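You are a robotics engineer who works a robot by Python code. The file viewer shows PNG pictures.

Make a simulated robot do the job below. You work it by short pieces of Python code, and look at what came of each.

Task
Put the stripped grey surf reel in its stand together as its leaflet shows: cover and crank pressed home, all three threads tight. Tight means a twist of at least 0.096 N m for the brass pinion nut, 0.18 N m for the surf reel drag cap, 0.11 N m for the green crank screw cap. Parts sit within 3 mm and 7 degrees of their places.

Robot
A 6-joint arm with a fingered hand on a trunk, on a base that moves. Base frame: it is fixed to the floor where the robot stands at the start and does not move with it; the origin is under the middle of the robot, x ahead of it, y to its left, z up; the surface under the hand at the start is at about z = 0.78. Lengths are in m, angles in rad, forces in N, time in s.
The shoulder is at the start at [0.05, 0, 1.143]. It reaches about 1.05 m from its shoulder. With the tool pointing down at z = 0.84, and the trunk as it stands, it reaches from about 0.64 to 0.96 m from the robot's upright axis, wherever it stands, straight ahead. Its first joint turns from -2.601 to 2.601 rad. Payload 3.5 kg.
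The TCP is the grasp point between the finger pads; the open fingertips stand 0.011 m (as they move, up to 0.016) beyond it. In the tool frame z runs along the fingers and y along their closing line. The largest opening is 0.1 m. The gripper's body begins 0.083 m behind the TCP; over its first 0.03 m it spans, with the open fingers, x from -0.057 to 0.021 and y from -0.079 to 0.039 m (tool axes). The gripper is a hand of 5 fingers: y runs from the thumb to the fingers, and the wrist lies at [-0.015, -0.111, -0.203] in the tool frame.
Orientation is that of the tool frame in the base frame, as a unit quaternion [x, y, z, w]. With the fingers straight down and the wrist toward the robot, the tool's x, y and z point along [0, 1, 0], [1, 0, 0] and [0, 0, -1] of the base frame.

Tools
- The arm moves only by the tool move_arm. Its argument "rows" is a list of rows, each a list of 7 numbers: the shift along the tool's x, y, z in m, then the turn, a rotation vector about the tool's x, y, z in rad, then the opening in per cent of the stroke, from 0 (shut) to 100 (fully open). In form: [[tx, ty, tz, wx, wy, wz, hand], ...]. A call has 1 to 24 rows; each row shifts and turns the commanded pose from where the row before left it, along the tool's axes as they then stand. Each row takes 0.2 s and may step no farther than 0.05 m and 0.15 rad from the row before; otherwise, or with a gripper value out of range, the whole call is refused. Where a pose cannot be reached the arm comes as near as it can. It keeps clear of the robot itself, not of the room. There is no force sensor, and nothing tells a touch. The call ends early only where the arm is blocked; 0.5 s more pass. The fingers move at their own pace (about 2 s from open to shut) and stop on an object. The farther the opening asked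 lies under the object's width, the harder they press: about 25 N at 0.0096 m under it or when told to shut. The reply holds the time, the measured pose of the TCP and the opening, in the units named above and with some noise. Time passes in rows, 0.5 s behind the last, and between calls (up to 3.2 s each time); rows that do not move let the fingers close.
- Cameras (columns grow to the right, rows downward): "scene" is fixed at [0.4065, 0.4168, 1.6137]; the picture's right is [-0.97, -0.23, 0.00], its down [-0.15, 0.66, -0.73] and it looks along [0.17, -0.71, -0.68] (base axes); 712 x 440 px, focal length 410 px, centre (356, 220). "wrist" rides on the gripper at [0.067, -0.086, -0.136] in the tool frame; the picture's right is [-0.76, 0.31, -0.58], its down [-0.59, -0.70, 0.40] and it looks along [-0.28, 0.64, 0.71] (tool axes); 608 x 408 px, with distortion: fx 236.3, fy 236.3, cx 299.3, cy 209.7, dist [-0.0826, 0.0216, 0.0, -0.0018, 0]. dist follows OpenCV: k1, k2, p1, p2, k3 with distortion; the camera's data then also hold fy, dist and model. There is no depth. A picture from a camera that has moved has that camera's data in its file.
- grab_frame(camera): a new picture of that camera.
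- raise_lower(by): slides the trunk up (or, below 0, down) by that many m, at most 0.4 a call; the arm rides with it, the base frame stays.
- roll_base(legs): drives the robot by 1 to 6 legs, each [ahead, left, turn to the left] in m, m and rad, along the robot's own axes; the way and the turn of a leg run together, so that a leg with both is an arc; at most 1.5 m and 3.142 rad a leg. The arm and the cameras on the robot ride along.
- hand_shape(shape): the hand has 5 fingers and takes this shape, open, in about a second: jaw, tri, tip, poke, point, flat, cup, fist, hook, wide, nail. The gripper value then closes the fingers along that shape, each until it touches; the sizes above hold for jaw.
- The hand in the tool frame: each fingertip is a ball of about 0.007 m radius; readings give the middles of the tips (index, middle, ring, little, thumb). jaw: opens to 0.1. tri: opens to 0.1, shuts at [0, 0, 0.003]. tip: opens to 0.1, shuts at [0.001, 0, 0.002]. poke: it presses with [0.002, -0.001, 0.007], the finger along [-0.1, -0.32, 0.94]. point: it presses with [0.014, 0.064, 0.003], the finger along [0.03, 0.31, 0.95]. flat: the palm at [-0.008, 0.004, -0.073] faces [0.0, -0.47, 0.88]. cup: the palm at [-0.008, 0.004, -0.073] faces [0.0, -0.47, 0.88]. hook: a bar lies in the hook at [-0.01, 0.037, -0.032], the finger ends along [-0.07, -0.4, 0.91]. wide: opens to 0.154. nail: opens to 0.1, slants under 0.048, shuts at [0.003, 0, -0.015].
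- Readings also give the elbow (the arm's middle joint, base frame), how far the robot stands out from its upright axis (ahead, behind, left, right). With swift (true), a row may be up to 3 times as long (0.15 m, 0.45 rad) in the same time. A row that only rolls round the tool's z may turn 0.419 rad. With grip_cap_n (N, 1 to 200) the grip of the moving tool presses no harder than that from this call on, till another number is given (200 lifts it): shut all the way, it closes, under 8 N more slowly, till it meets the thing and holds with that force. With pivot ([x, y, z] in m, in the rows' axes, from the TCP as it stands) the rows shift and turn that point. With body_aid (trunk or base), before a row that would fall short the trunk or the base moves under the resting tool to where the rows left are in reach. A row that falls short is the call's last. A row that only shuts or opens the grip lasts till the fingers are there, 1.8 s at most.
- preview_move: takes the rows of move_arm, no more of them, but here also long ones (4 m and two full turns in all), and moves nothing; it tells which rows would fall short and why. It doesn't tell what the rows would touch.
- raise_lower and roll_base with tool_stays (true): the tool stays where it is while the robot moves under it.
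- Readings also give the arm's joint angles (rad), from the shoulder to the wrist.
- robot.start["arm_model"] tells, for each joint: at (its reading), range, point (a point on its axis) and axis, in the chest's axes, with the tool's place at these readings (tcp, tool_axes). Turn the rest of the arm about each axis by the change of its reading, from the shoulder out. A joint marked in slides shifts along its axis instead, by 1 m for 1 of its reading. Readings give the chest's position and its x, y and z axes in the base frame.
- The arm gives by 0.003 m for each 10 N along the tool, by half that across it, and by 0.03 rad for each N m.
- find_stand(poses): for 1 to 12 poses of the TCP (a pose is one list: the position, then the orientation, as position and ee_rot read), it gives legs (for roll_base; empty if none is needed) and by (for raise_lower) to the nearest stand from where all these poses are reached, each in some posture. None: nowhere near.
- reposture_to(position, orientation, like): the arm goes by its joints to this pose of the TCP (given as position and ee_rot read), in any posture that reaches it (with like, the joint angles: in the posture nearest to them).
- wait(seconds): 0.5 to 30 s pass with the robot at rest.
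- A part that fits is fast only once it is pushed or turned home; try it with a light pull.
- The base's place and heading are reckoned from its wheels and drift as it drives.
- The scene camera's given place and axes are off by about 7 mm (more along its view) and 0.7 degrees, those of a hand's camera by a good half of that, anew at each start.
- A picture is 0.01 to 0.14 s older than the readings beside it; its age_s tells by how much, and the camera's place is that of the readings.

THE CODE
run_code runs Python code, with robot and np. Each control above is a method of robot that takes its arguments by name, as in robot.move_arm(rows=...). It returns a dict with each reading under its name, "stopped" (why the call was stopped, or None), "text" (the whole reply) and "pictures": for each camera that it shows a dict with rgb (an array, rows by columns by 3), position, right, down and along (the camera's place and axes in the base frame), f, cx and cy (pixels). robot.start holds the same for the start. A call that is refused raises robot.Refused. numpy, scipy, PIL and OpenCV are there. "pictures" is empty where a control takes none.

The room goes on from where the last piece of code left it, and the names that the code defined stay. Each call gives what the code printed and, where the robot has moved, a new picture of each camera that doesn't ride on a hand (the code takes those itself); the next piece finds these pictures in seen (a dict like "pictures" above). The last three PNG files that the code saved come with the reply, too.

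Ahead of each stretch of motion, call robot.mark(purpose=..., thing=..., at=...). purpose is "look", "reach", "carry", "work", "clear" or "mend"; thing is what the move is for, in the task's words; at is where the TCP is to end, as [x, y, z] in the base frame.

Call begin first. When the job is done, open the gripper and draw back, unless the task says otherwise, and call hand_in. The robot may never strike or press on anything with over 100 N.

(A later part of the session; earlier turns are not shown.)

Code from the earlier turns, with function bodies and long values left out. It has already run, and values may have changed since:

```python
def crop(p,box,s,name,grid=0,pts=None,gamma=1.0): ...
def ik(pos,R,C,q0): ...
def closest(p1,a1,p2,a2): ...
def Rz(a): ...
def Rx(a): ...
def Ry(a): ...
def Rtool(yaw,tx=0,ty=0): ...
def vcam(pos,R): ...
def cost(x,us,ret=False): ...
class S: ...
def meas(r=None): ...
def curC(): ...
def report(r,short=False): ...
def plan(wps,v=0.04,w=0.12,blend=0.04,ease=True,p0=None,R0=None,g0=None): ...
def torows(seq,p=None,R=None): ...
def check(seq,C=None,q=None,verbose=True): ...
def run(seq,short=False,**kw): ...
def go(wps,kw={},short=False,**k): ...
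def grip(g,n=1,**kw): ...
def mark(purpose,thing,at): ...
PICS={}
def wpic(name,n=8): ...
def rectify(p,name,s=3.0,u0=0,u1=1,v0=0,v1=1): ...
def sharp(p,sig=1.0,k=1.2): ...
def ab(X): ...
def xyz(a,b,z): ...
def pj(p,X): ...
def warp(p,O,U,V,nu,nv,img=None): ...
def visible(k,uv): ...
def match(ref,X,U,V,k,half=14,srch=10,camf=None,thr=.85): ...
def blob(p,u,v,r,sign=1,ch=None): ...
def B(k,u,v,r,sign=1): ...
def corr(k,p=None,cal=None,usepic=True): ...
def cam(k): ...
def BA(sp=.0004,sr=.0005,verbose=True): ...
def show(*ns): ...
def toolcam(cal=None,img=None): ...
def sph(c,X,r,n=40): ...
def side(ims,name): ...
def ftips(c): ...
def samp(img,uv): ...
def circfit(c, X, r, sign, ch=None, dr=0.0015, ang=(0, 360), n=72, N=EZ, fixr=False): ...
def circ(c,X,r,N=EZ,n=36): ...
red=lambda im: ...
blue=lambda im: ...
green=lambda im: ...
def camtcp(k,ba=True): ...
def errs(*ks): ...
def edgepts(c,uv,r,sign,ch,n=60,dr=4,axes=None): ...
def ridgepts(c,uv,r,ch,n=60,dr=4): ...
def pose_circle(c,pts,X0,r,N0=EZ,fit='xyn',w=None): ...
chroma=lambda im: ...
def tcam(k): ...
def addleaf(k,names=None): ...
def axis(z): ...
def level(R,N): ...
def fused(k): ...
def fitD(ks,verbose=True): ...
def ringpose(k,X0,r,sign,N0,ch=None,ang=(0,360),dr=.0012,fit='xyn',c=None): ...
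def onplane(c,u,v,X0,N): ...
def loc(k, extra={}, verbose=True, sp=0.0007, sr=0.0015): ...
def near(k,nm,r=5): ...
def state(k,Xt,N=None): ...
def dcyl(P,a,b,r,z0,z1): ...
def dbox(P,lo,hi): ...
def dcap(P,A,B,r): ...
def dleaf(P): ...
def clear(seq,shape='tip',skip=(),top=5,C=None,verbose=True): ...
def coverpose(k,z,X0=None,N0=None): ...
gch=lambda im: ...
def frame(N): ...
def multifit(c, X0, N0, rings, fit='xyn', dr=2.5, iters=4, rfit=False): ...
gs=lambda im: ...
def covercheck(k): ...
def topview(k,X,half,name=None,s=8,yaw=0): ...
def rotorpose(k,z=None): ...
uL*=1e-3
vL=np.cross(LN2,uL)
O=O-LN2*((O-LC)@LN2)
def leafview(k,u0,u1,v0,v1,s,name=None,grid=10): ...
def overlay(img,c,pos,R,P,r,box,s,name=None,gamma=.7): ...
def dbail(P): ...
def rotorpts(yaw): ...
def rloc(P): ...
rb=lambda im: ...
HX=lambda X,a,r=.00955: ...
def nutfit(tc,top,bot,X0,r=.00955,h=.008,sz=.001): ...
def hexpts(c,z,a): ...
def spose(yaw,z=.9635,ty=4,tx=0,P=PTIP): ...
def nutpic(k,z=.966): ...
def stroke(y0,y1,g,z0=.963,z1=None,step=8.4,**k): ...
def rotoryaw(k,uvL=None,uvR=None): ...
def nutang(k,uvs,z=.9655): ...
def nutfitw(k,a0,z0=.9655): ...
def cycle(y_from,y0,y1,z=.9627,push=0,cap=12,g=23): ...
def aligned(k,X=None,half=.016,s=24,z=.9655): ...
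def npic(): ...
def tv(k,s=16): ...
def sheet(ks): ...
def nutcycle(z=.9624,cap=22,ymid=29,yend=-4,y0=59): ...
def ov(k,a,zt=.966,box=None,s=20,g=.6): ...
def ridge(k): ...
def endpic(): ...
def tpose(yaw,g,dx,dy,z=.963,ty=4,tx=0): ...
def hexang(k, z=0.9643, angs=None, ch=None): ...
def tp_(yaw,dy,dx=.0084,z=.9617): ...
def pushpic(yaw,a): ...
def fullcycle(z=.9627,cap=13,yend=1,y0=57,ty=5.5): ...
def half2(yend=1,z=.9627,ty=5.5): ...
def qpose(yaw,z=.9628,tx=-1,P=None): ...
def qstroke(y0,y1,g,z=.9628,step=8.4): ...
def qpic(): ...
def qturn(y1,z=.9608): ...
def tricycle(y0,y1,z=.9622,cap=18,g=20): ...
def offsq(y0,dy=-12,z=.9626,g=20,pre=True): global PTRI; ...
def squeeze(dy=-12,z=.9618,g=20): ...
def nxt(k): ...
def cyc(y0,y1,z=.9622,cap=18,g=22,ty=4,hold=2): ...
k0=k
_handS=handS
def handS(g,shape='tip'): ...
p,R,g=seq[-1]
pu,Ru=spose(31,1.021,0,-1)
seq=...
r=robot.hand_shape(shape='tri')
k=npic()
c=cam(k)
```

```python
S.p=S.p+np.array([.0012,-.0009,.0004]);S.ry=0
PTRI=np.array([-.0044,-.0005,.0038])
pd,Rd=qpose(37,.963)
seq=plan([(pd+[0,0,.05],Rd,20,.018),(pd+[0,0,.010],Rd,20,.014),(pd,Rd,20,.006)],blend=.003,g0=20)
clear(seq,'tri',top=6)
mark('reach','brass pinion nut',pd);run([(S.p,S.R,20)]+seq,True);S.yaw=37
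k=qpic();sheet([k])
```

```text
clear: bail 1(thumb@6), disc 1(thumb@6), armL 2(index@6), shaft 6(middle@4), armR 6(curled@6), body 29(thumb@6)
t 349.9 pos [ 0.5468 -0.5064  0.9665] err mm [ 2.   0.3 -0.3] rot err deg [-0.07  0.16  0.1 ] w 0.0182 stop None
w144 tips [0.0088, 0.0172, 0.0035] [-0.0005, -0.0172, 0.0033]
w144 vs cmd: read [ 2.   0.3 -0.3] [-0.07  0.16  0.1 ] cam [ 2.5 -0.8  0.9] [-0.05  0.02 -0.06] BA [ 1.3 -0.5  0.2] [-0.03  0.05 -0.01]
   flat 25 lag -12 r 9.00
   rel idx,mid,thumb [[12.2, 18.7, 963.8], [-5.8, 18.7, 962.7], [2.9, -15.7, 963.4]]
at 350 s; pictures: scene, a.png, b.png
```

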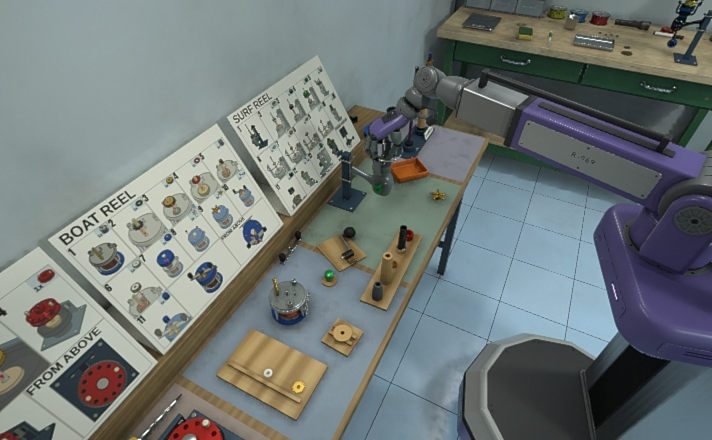

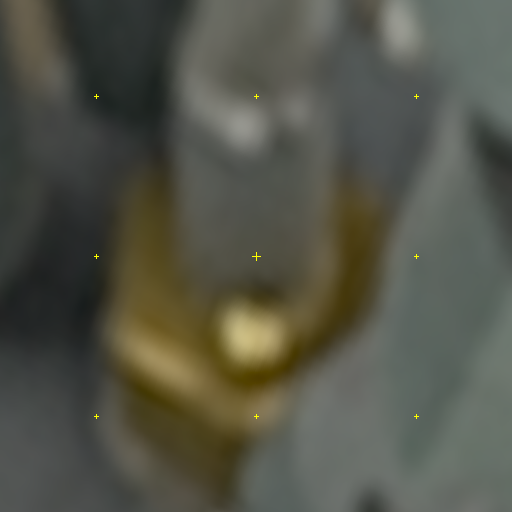

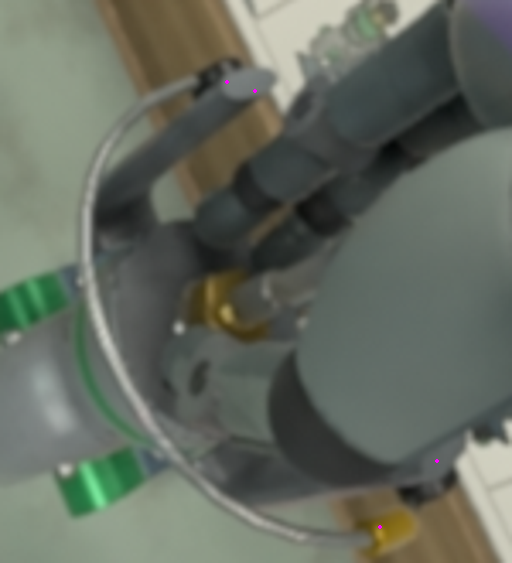

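```python
PTRI=np.array([-.0057,.0005,.0038])
mark('work','brass pinion nut',qpose(35,.962)[0])
r=run([(*qpose(35,.9632),20),(*qpose(35,.9632),7),(*qpose(35,.9624),7),(*qpose(35,.9618),7),(*qpose(35,.9618),7)],True,grip_cap_n=200);S.yaw=35;print(r['fingertips'])
k1=qpic();sheet([k,k1])
```

```text
t 351.3 pos [ 0.5432 -0.5057  0.967 ] err mm [-0.3  0.1  1.4] rot err deg [0.04 0.1  0.19] w 0.0106 stop None
[[0.0083, 0.008, 0.0025], [-0.0088, 0.0127, 0.003], [-0.0232, -0.0189, -0.0491], [-0.0314, -0.0176, -0.059], [0.0001, -0.0121, 0.0029]]
w145 tips [0.0083, 0.008, 0.0025] [0.0001, -0.0121, 0.0029]
w145 vs cmd: read [-0.3  0.1  1.4] [0.04 0.1  0.19] cam [-1.2 -0.   1.7] [-0.05  0.17  0.09] BA [-0.5 -0.6  0.7] [-0.04  0.16  0.04]
   flat 17 lag -18 r 5.94
   rel idx,mid,thumb [[13.7, 6.8, 963.9], [-3.4, 11.5, 963.5], [5.4, -13.3, 963.2]]
at 351 s; pictures: scene, a.png, b.png
```

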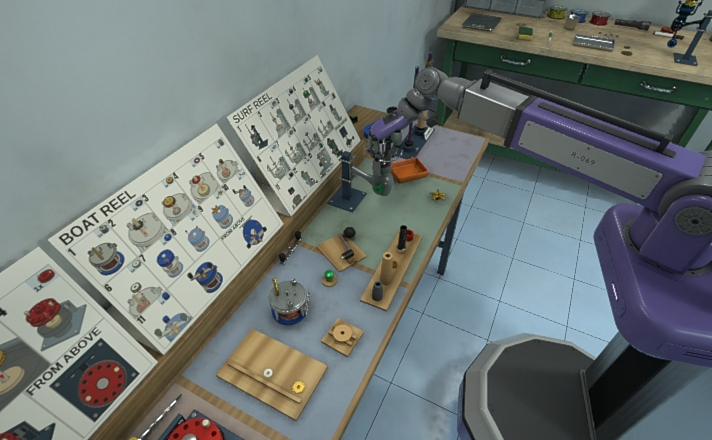

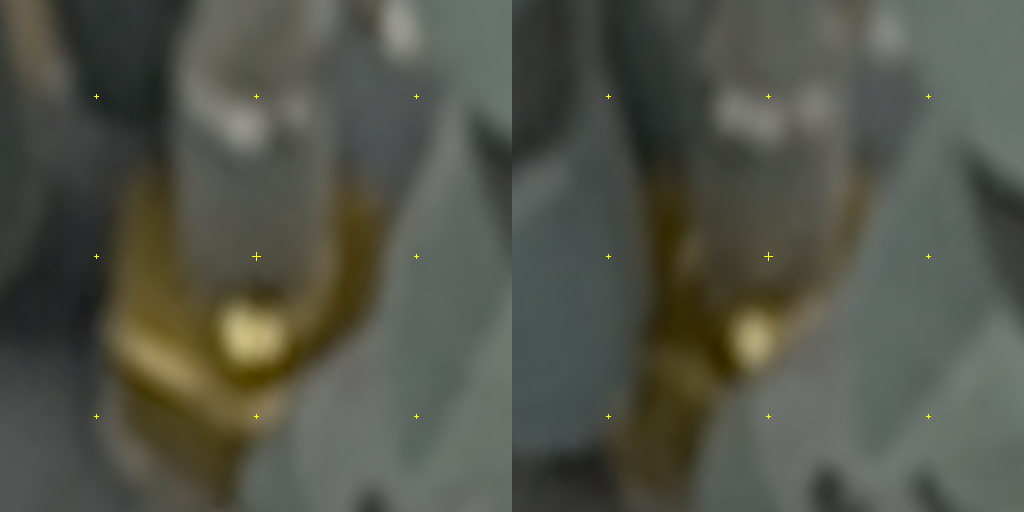

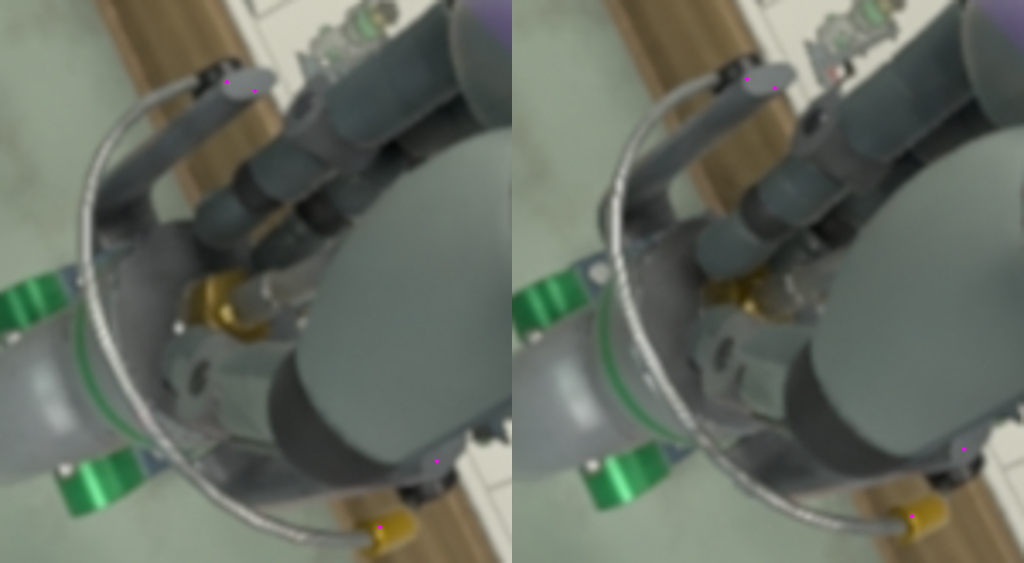

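```python
mark('work','brass pinion nut',qpose(26,.9614)[0])
r=run([(*qpose(35,.9618),3)]+qstroke(35,26,3,.9614,step=3.1),True);S.yaw=26;print(r['fingertips'])
k2=qpic();sheet([k,k1,k2])
```

```text
t 352.7 pos [ 0.5434 -0.5045  0.9661] err mm [-1.   1.   0.9] rot err deg [ 0.32 -0.19  0.34] w 0.009 stop None
[[0.0073, 0.0057, 0.0025], [-0.0079, 0.0132, 0.0024], [-0.0232, -0.0185, -0.0551], [-0.0317, -0.0166, -0.0624], [-0.002, -0.0132, 0.0023]]
w146 tips [0.0073, 0.0057, 0.0025] [-0.002, -0.0132, 0.0023]
w146 vs cmd: read [-1.   1.   0.9] [ 0.32 -0.19  0.34] cam [-1.3  0.4  2. ] [ 0.19 -0.21  0.53] BA [-0.7 -0.2  0.8] [ 0.16 -0.18  0.43]
   flat 13 lag -13 r 8.28
   rel idx,mid,thumb [[13.0, 4.4, 963.6], [-2.1, 12.0, 963.9], [3.6, -14.5, 963.4]]
at 353 s; pictures: scene, a.png, b.png
```

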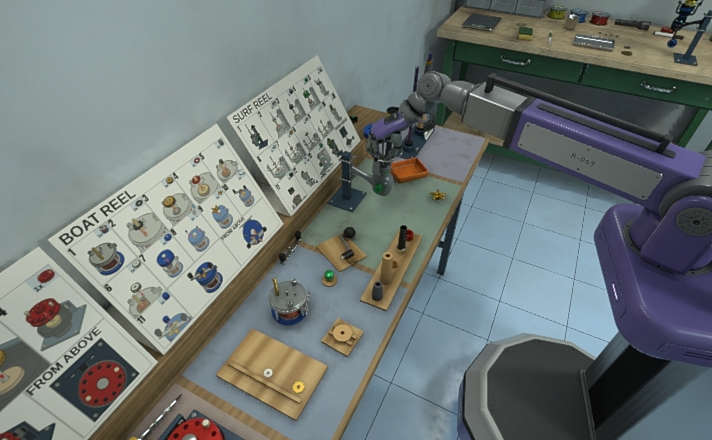

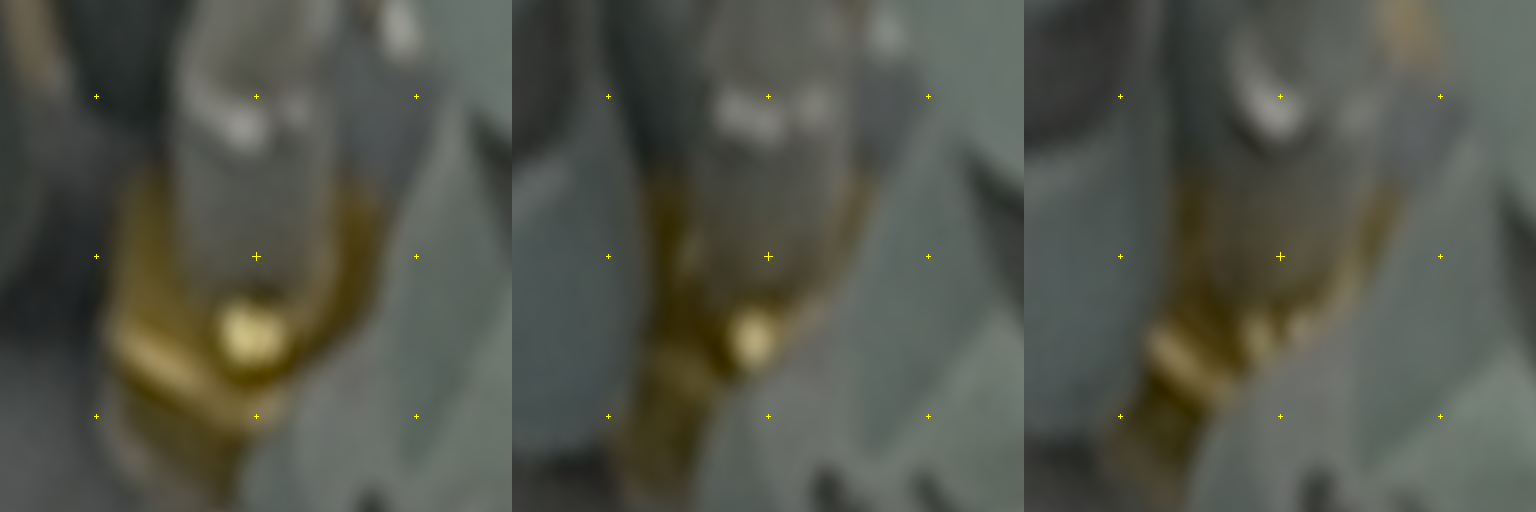

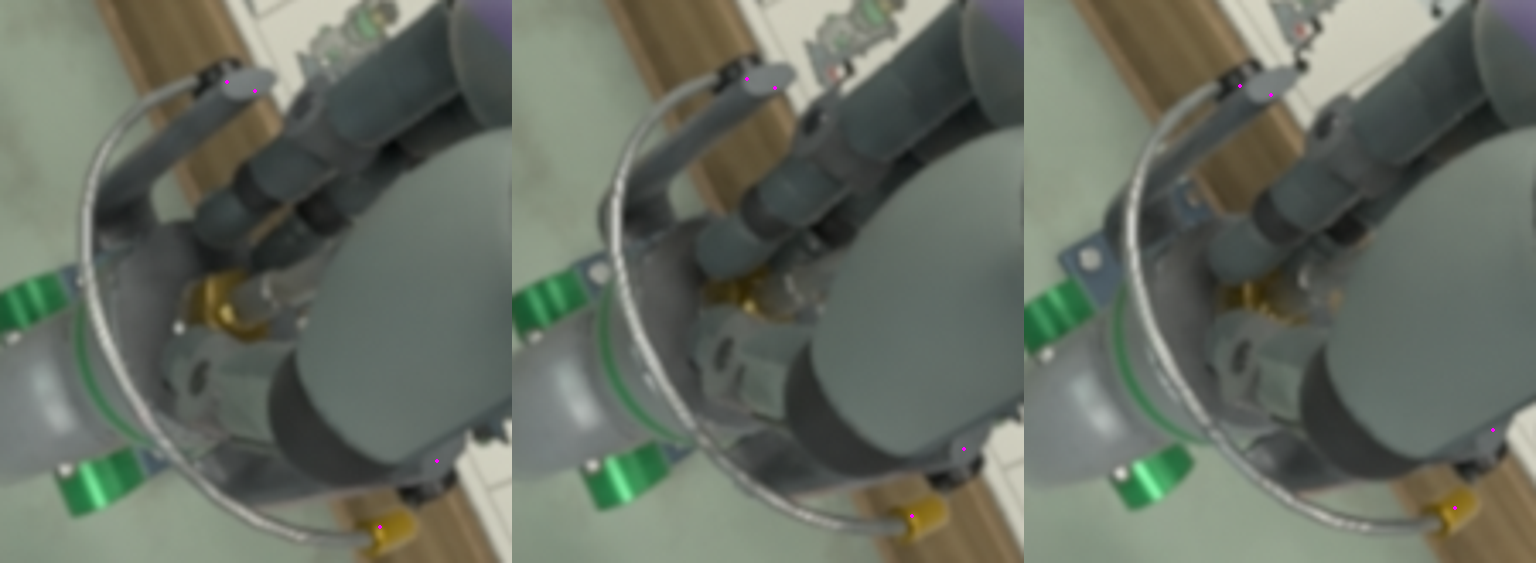

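```python
mark('work','brass pinion nut',qpose(32,.9616)[0])
P0=PTRI.copy();PTRI=np.array([-.0068,.0003,.0038])
r=run([(S.p,S.R,20),(*qpose(33,.9634,P=(P0+PTRI)/2),20),(*qpose(40,.9632),20),(*qpose(40,.9632),20)],True);S.yaw=40
k0=qpic()
r=run([(*qpose(40,.9632),2),(*qpose(40,.9622),2),(*qpose(40,.9616),2),(*qpose(37,.9614),2),(*qpose(34,.9614),2)],True);S.yaw=34;print(r['fingertips'])
k1=qpic();sheet([k0,k1])
```

```text
t 354.8 pos [ 0.544  -0.5061  0.9673] err mm [ 1.2 -1.1  0.3] rot err deg [0.09 0.02 0.4 ] w 0.0184 stop None
w147 tips [0.0092, 0.0152, 0.0041] [-0.0002, -0.0158, 0.0027]
w147 vs cmd: read [ 1.2 -1.1  0.3] [0.09 0.02 0.4 ] cam [ 1.3 -1.3  0.2] [ 0.06 -0.16  0.3 ] BA [ 1.  -1.1 -0.2] [ 0.02 -0.14  0.32]
   flat 27 lag -13 r 9.94
   rel idx,mid,thumb [[14.6, 15.3, 963.0], [-3.1, 16.2, 962.7], [5.1, -15.7, 963.8]]
t 356.4 pos [ 0.544  -0.5062  0.9672] err mm [ 0.6 -1.5  2. ] rot err deg [-0.08 -0.08  0.2 ] w 0.0041 stop None
[[0.0076, 0.0052, 0.0011], [-0.0053, 0.0136, 0.0038], [-0.0231, -0.0187, -0.0489], [-0.0307, -0.0185, -0.0592], [0.0, -0.0138, 0.003]]
w148 tips [0.0076, 0.0052, 0.0011] [0.0, -0.0138, 0.003]
w148 vs cmd: read [ 0.6 -1.5  2. ] [-0.08 -0.08  0.2 ] cam [ 0.3 -1.2  2.2] [-0.08 -0.21  0.13] BA [ 0.4 -1.3  1.6] [-0.1  -0.19  0.15]
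   flat 8 lag -26 r 8.40
   rel idx,mid,thumb [[13.0, 4.8, 965.8], [0.2, 13.3, 963.3], [5.4, -14.2, 963.5]]
at 356 s; pictures: scene, a.png, b.png
```

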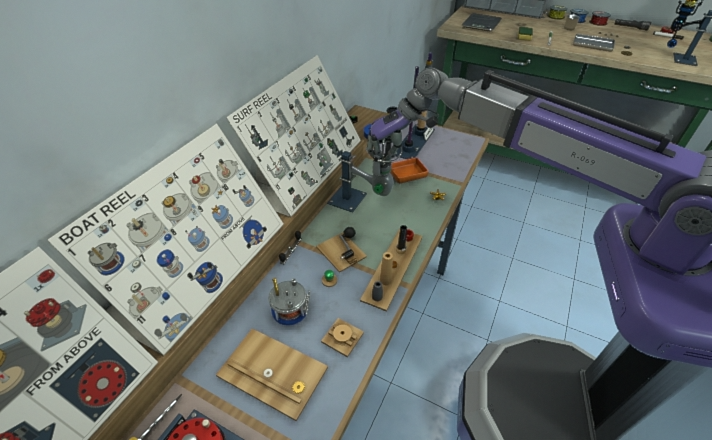

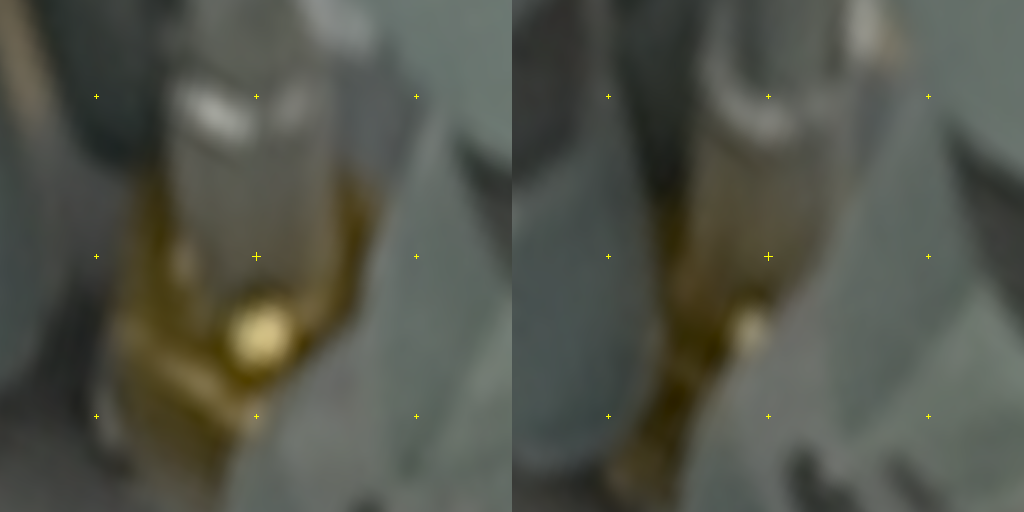

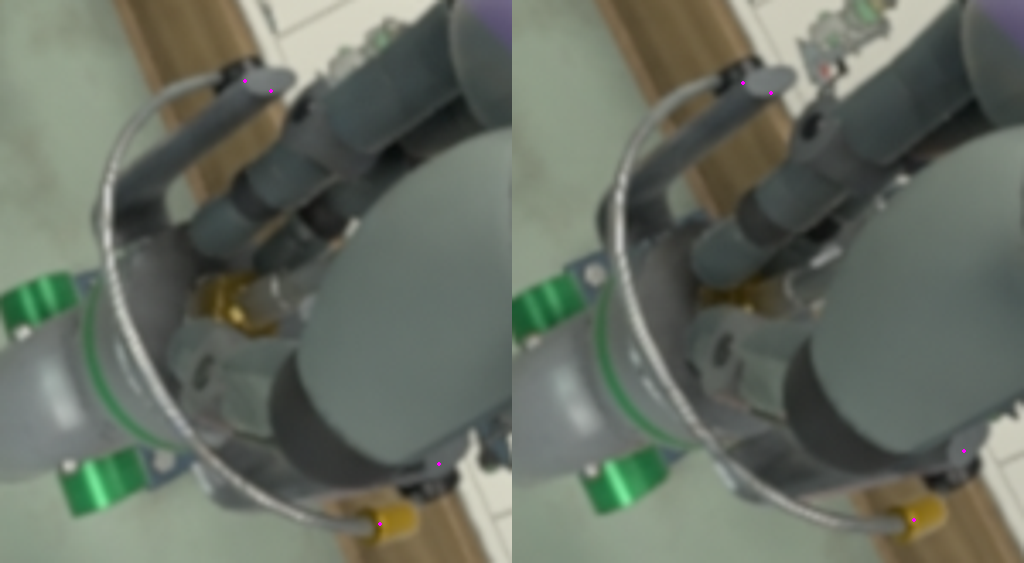

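```python
r=run([(S.p,S.R,21),(*qpose(34,.9634),21)],True);print(r['fingertips'])
k2=qpic();side([topview(k_,axis(.9635),.014,s=22,yaw=-14) for k_ in('w144',k0,k2)],'a.png')
```

```text
t 358.3 pos [ 0.5428 -0.5053  0.9658] err mm [-0.6 -0.6 -1.4] rot err deg [-0.01  0.01  0.11] w 0.0222 stop None
[[0.0075, 0.0096, 0.0021], [-0.0092, 0.0157, 0.0009], [-0.0235, -0.0181, -0.0446], [-0.0319, -0.0172, -0.0528], [0.001, -0.013, 0.0019]]
w149 tips [0.0075, 0.0096, 0.0021] [0.001, -0.013, 0.0019]
w149 vs cmd: read [-0.6 -0.6 -1.4] [-0.01  0.01  0.11] cam [ 0.3 -1.9 -1.5] [-0.14 -0.02  0.14] BA [-0.  -1.5 -1.5] [-0.1  -0.04  0.16]
   flat 26 lag -8 r 9.16
   rel idx,mid,thumb [[12.9, 8.7, 963.8], [-3.8, 14.8, 965.1], [6.4, -13.9, 963.6]]
at 358 s; pictures: scene, a.png
```

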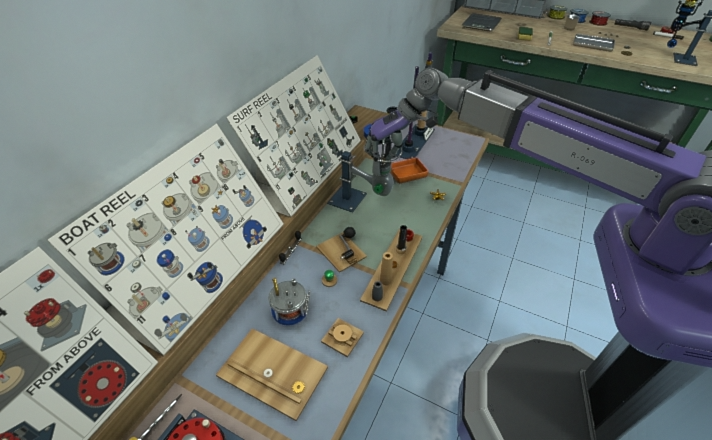

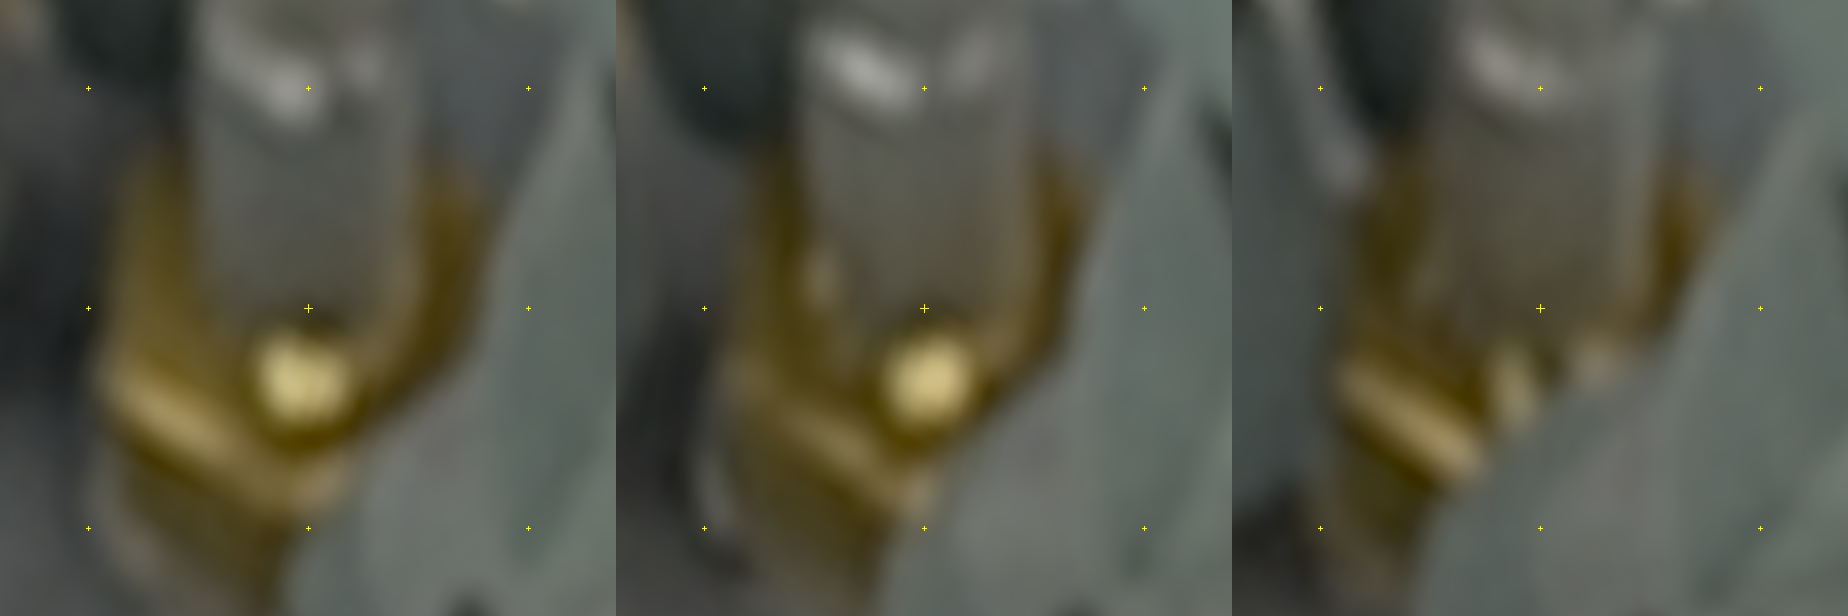

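```python
PTRI=np.array([-.004,-.0005,.0038])
mark('clear','brass pinion nut',spose(0,1.03)[0])
r=run([(S.p,S.R,24)],True);print(r['fingertips'])
if r['fingertips'][4][1]>-.0175: r=run([(S.p,S.R,24)]*2,True);print(r['fingertips'])
```

```text
t 359.3 pos [ 0.5446 -0.504   0.9657] err mm [ 1.2  0.7 -1.5] rot err deg [-0.08 -0.08  0.11] w 0.0231 stop None
[[0.0075, 0.0089, 0.0014], [-0.0095, 0.0146, 0.001], [-0.023, -0.0172, -0.045], [-0.0326, -0.0182, -0.0545], [0.0013, -0.0155, 0.0021]]
t 360.0 pos [ 0.5443 -0.5042  0.9657] err mm [ 0.9  0.5 -1.5] rot err deg [-0.08 -0.08  0.11] w 0.0223 stop None
[[0.0075, 0.0089, 0.0014], [-0.0095, 0.0146, 0.001], [-0.023, -0.0172, -0.045], [-0.0326, -0.0182, -0.0545], [0.001, -0.0152, 0.0017]]
at 360 s; pictures: scene
```

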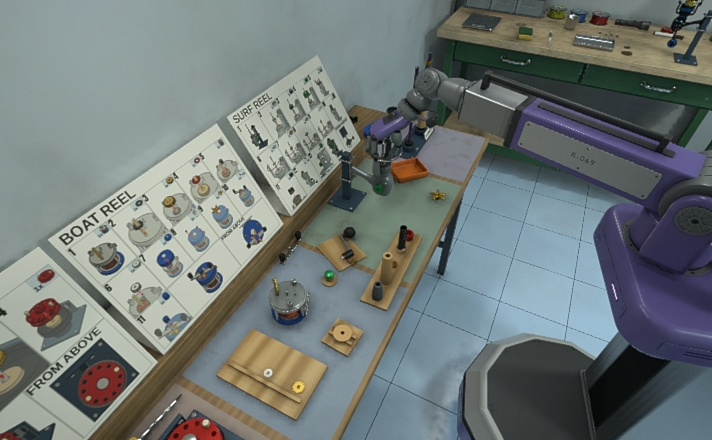

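```python
k=qpic();c=cam(k);tc=tcam(k)
crop(sharp(c),(200,150,410,350),5,'a.png',gamma=.7,grid=20,pts=np.r_[pj(c,np.array(list(rotorpts(-104).values()))),pj(tc,PICS[k]['tips'])])
```

```text
w150 tips [0.0075, 0.0089, 0.0014] [0.001, -0.0152, 0.0017]
w150 vs cmd: read [ 0.9  0.5 -1.5] [-0.08 -0.08  0.11] cam [ 0.3 -1.  -1.9] [-0.12 -0.11  0.24] BA [ 1.1 -0.6 -1.3] [-0.05 -0.15  0.23]
   flat 23 lag -11 r 9.05
   rel idx,mid,thumb [[13.4, 9.4, 964.6], [-3.6, 15.2, 965.2], [6.8, -14.7, 963.9]]
at 360 s; pictures: a.png
```

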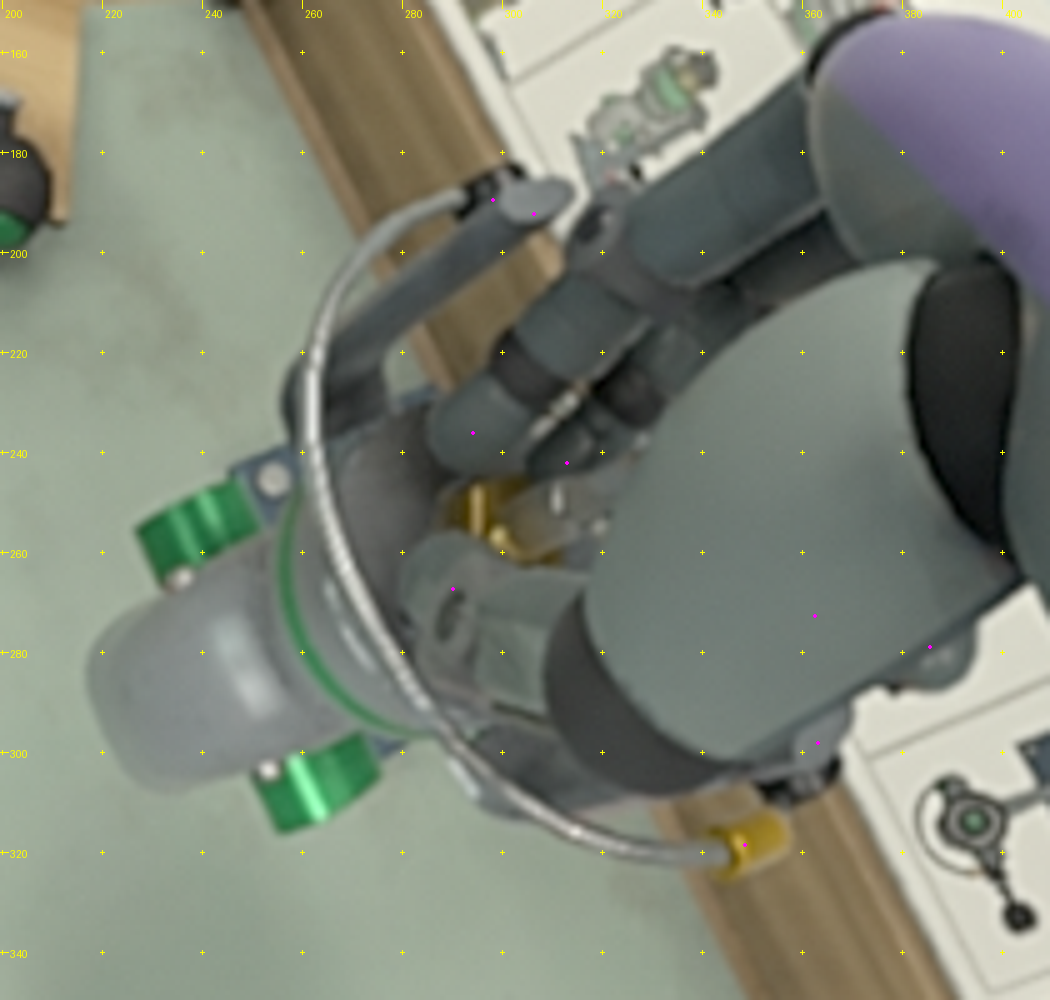

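```python
p0=S.p.copy();R0_=S.R.copy();pu,Ru=spose(12,1.026,0)
seq=plan([(p0+[0,0,.012],R0_,24,.006),(p0+[0,0,.04],R0_,22,.015),(pu,Ru,30,.02)],blend=.004,w=.145)
mark('clear','brass pinion nut',pu);run(seq,True);S.yaw=12
r=robot.hand_shape(shape='nail');S.g=100;report(r,True)
k=npic();loc(k);errs(k);print(ridge(k));c=cam(k)
side([topview(k,axis(.9635),.016,s=24,yaw=-14),crop(sharp(c),(190,180,370,360),4.3,None,grid=20,gamma=.8,pts=pj(c,np.array(list(rotorpts(-104).values()))))],'a.png')
```

```text
t 362.0 pos [ 0.5484 -0.5106  1.0301] err mm [1.8 0.3 1.1] rot err deg [ 0.16 -0.16 -0.11] w 0.0291 stop None
t 362.9 pos [ 0.5484 -0.5107  1.03  ] err mm [1.8 0.2 1. ] rot err deg [ 0.24 -0.09  0.06] w 0.0998 stop None
w151 tips [0.0017, 0.0545, -0.001] [-0.0012, -0.0557, 0.0034]
loc w151 32 rms 0.04 [ 0.5  -0.05 -0.29] [ 0.01 -0.02  0.  ] {}
w151 vs cmd: read [1.8 0.2 1. ] [ 0.24 -0.09  0.06] cam [0.9 0.1 0.8] [ 0.18 -0.03  0.11] BA [1.5 0.1 0.5] [ 0.19 -0.05  0.11]
(np.float64(137.49959511425627), np.float64(8.580526008255466), np.float64(0.533619100460595), np.float64(-18.0))
at 363 s; pictures: scene, a.png
```

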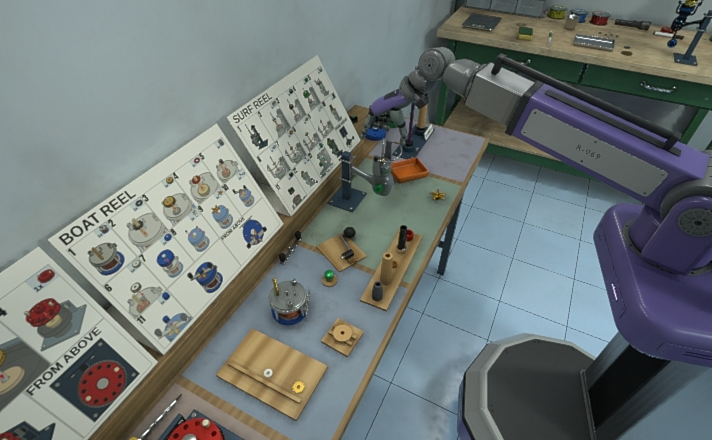

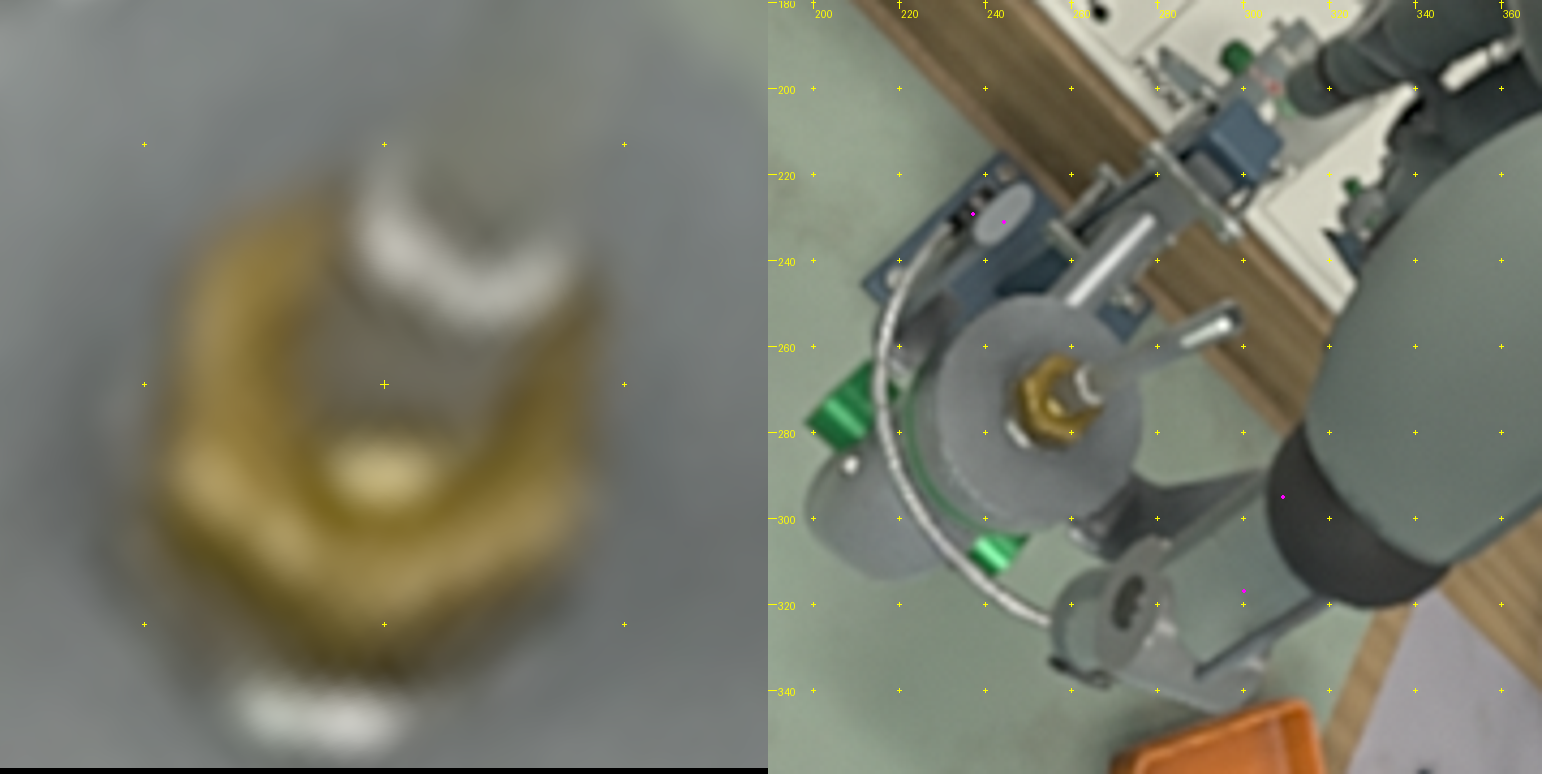

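```python
from PIL import Image
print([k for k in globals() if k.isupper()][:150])
p=robot.grab_frame(camera='scene')['pictures']['scene']
Image.fromarray(p['rgb']).resize((1424,880),Image.LANCZOS).save('sc.png')
print(type(PICS) if 'PICS' in globals() else None)
```

```text
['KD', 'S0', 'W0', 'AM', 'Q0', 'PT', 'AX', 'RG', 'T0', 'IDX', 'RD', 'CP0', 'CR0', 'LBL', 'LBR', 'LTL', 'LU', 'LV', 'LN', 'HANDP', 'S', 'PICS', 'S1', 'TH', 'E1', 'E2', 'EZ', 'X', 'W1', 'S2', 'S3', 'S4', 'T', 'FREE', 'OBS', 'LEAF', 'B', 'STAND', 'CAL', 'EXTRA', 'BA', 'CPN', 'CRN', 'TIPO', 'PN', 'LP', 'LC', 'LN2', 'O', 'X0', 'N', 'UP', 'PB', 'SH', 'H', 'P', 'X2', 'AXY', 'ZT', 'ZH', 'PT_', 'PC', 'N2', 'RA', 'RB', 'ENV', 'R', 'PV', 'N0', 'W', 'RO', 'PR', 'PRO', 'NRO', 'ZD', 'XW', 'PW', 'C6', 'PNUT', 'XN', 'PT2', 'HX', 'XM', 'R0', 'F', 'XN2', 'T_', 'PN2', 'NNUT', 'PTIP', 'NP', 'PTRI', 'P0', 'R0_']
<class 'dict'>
at 363 s; pictures: sc.png
```

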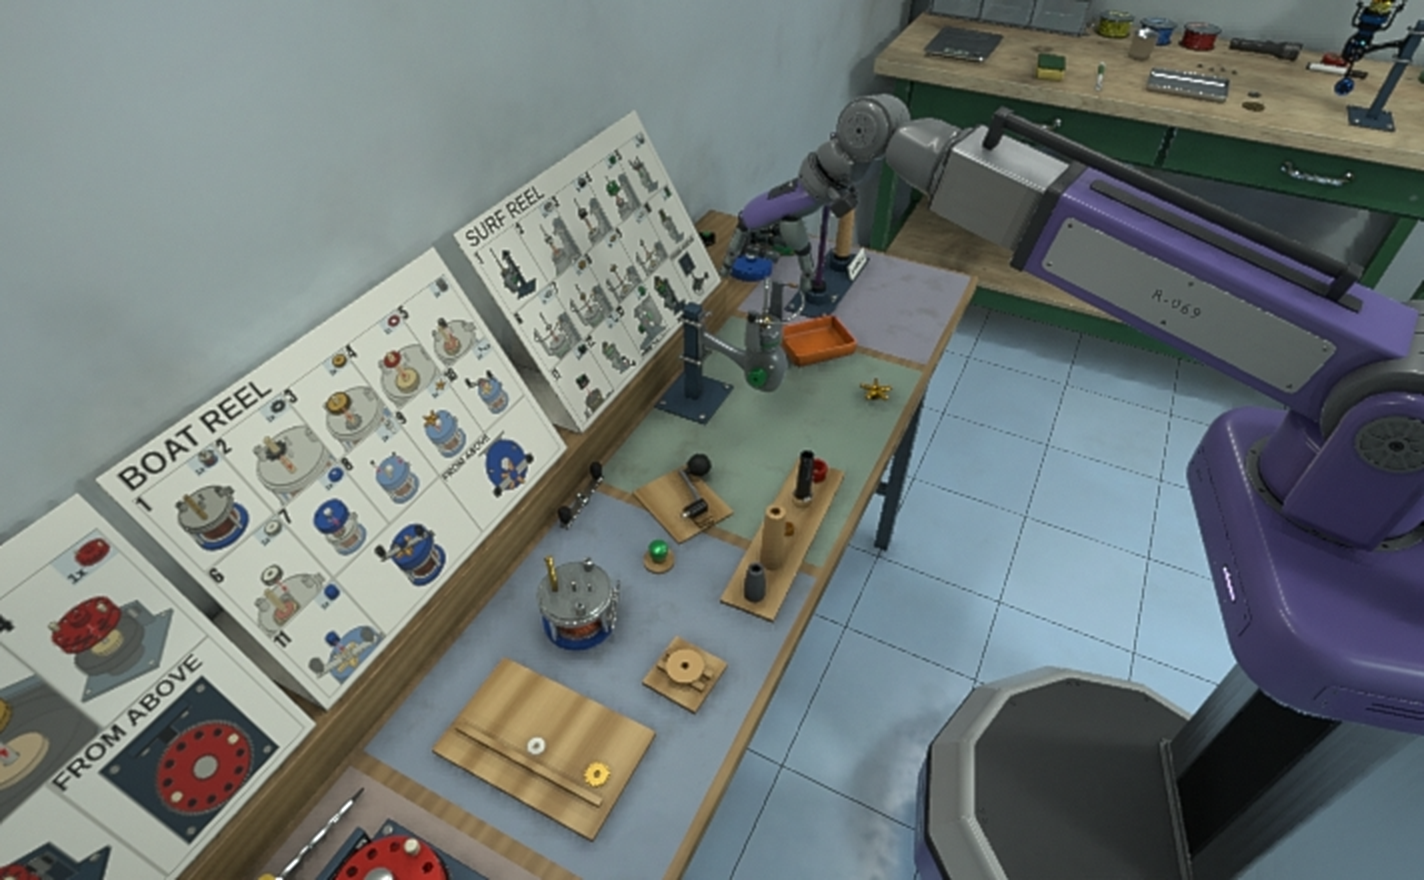

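```python
def show(k,name='t.png',s=2):
    Image.fromarray(np.clip(PICS[k]['rgb'],0,255).astype(np.uint8)).resize((608*s,408*s),Image.LANCZOS).save(name)
show('w151','a.png',3); show('w54','b.png',3)
print(O,uL,vL)
for k in PICS:
    c=cam(k)
    d=np.linalg.norm(c['position']-(O+uL*0.17+vL*0.12))
    if d<0.33: print(k,round(d,3),end='; ')
```

```text
[ 0.7621 -0.3518  0.8578] [-0.0002 -0.001   0.    ] [ 0.0005 -0.0001  0.0009]
w35 0.313; w36 0.313; w66 0.32;
at 363 s; pictures: a.png, b.png
```

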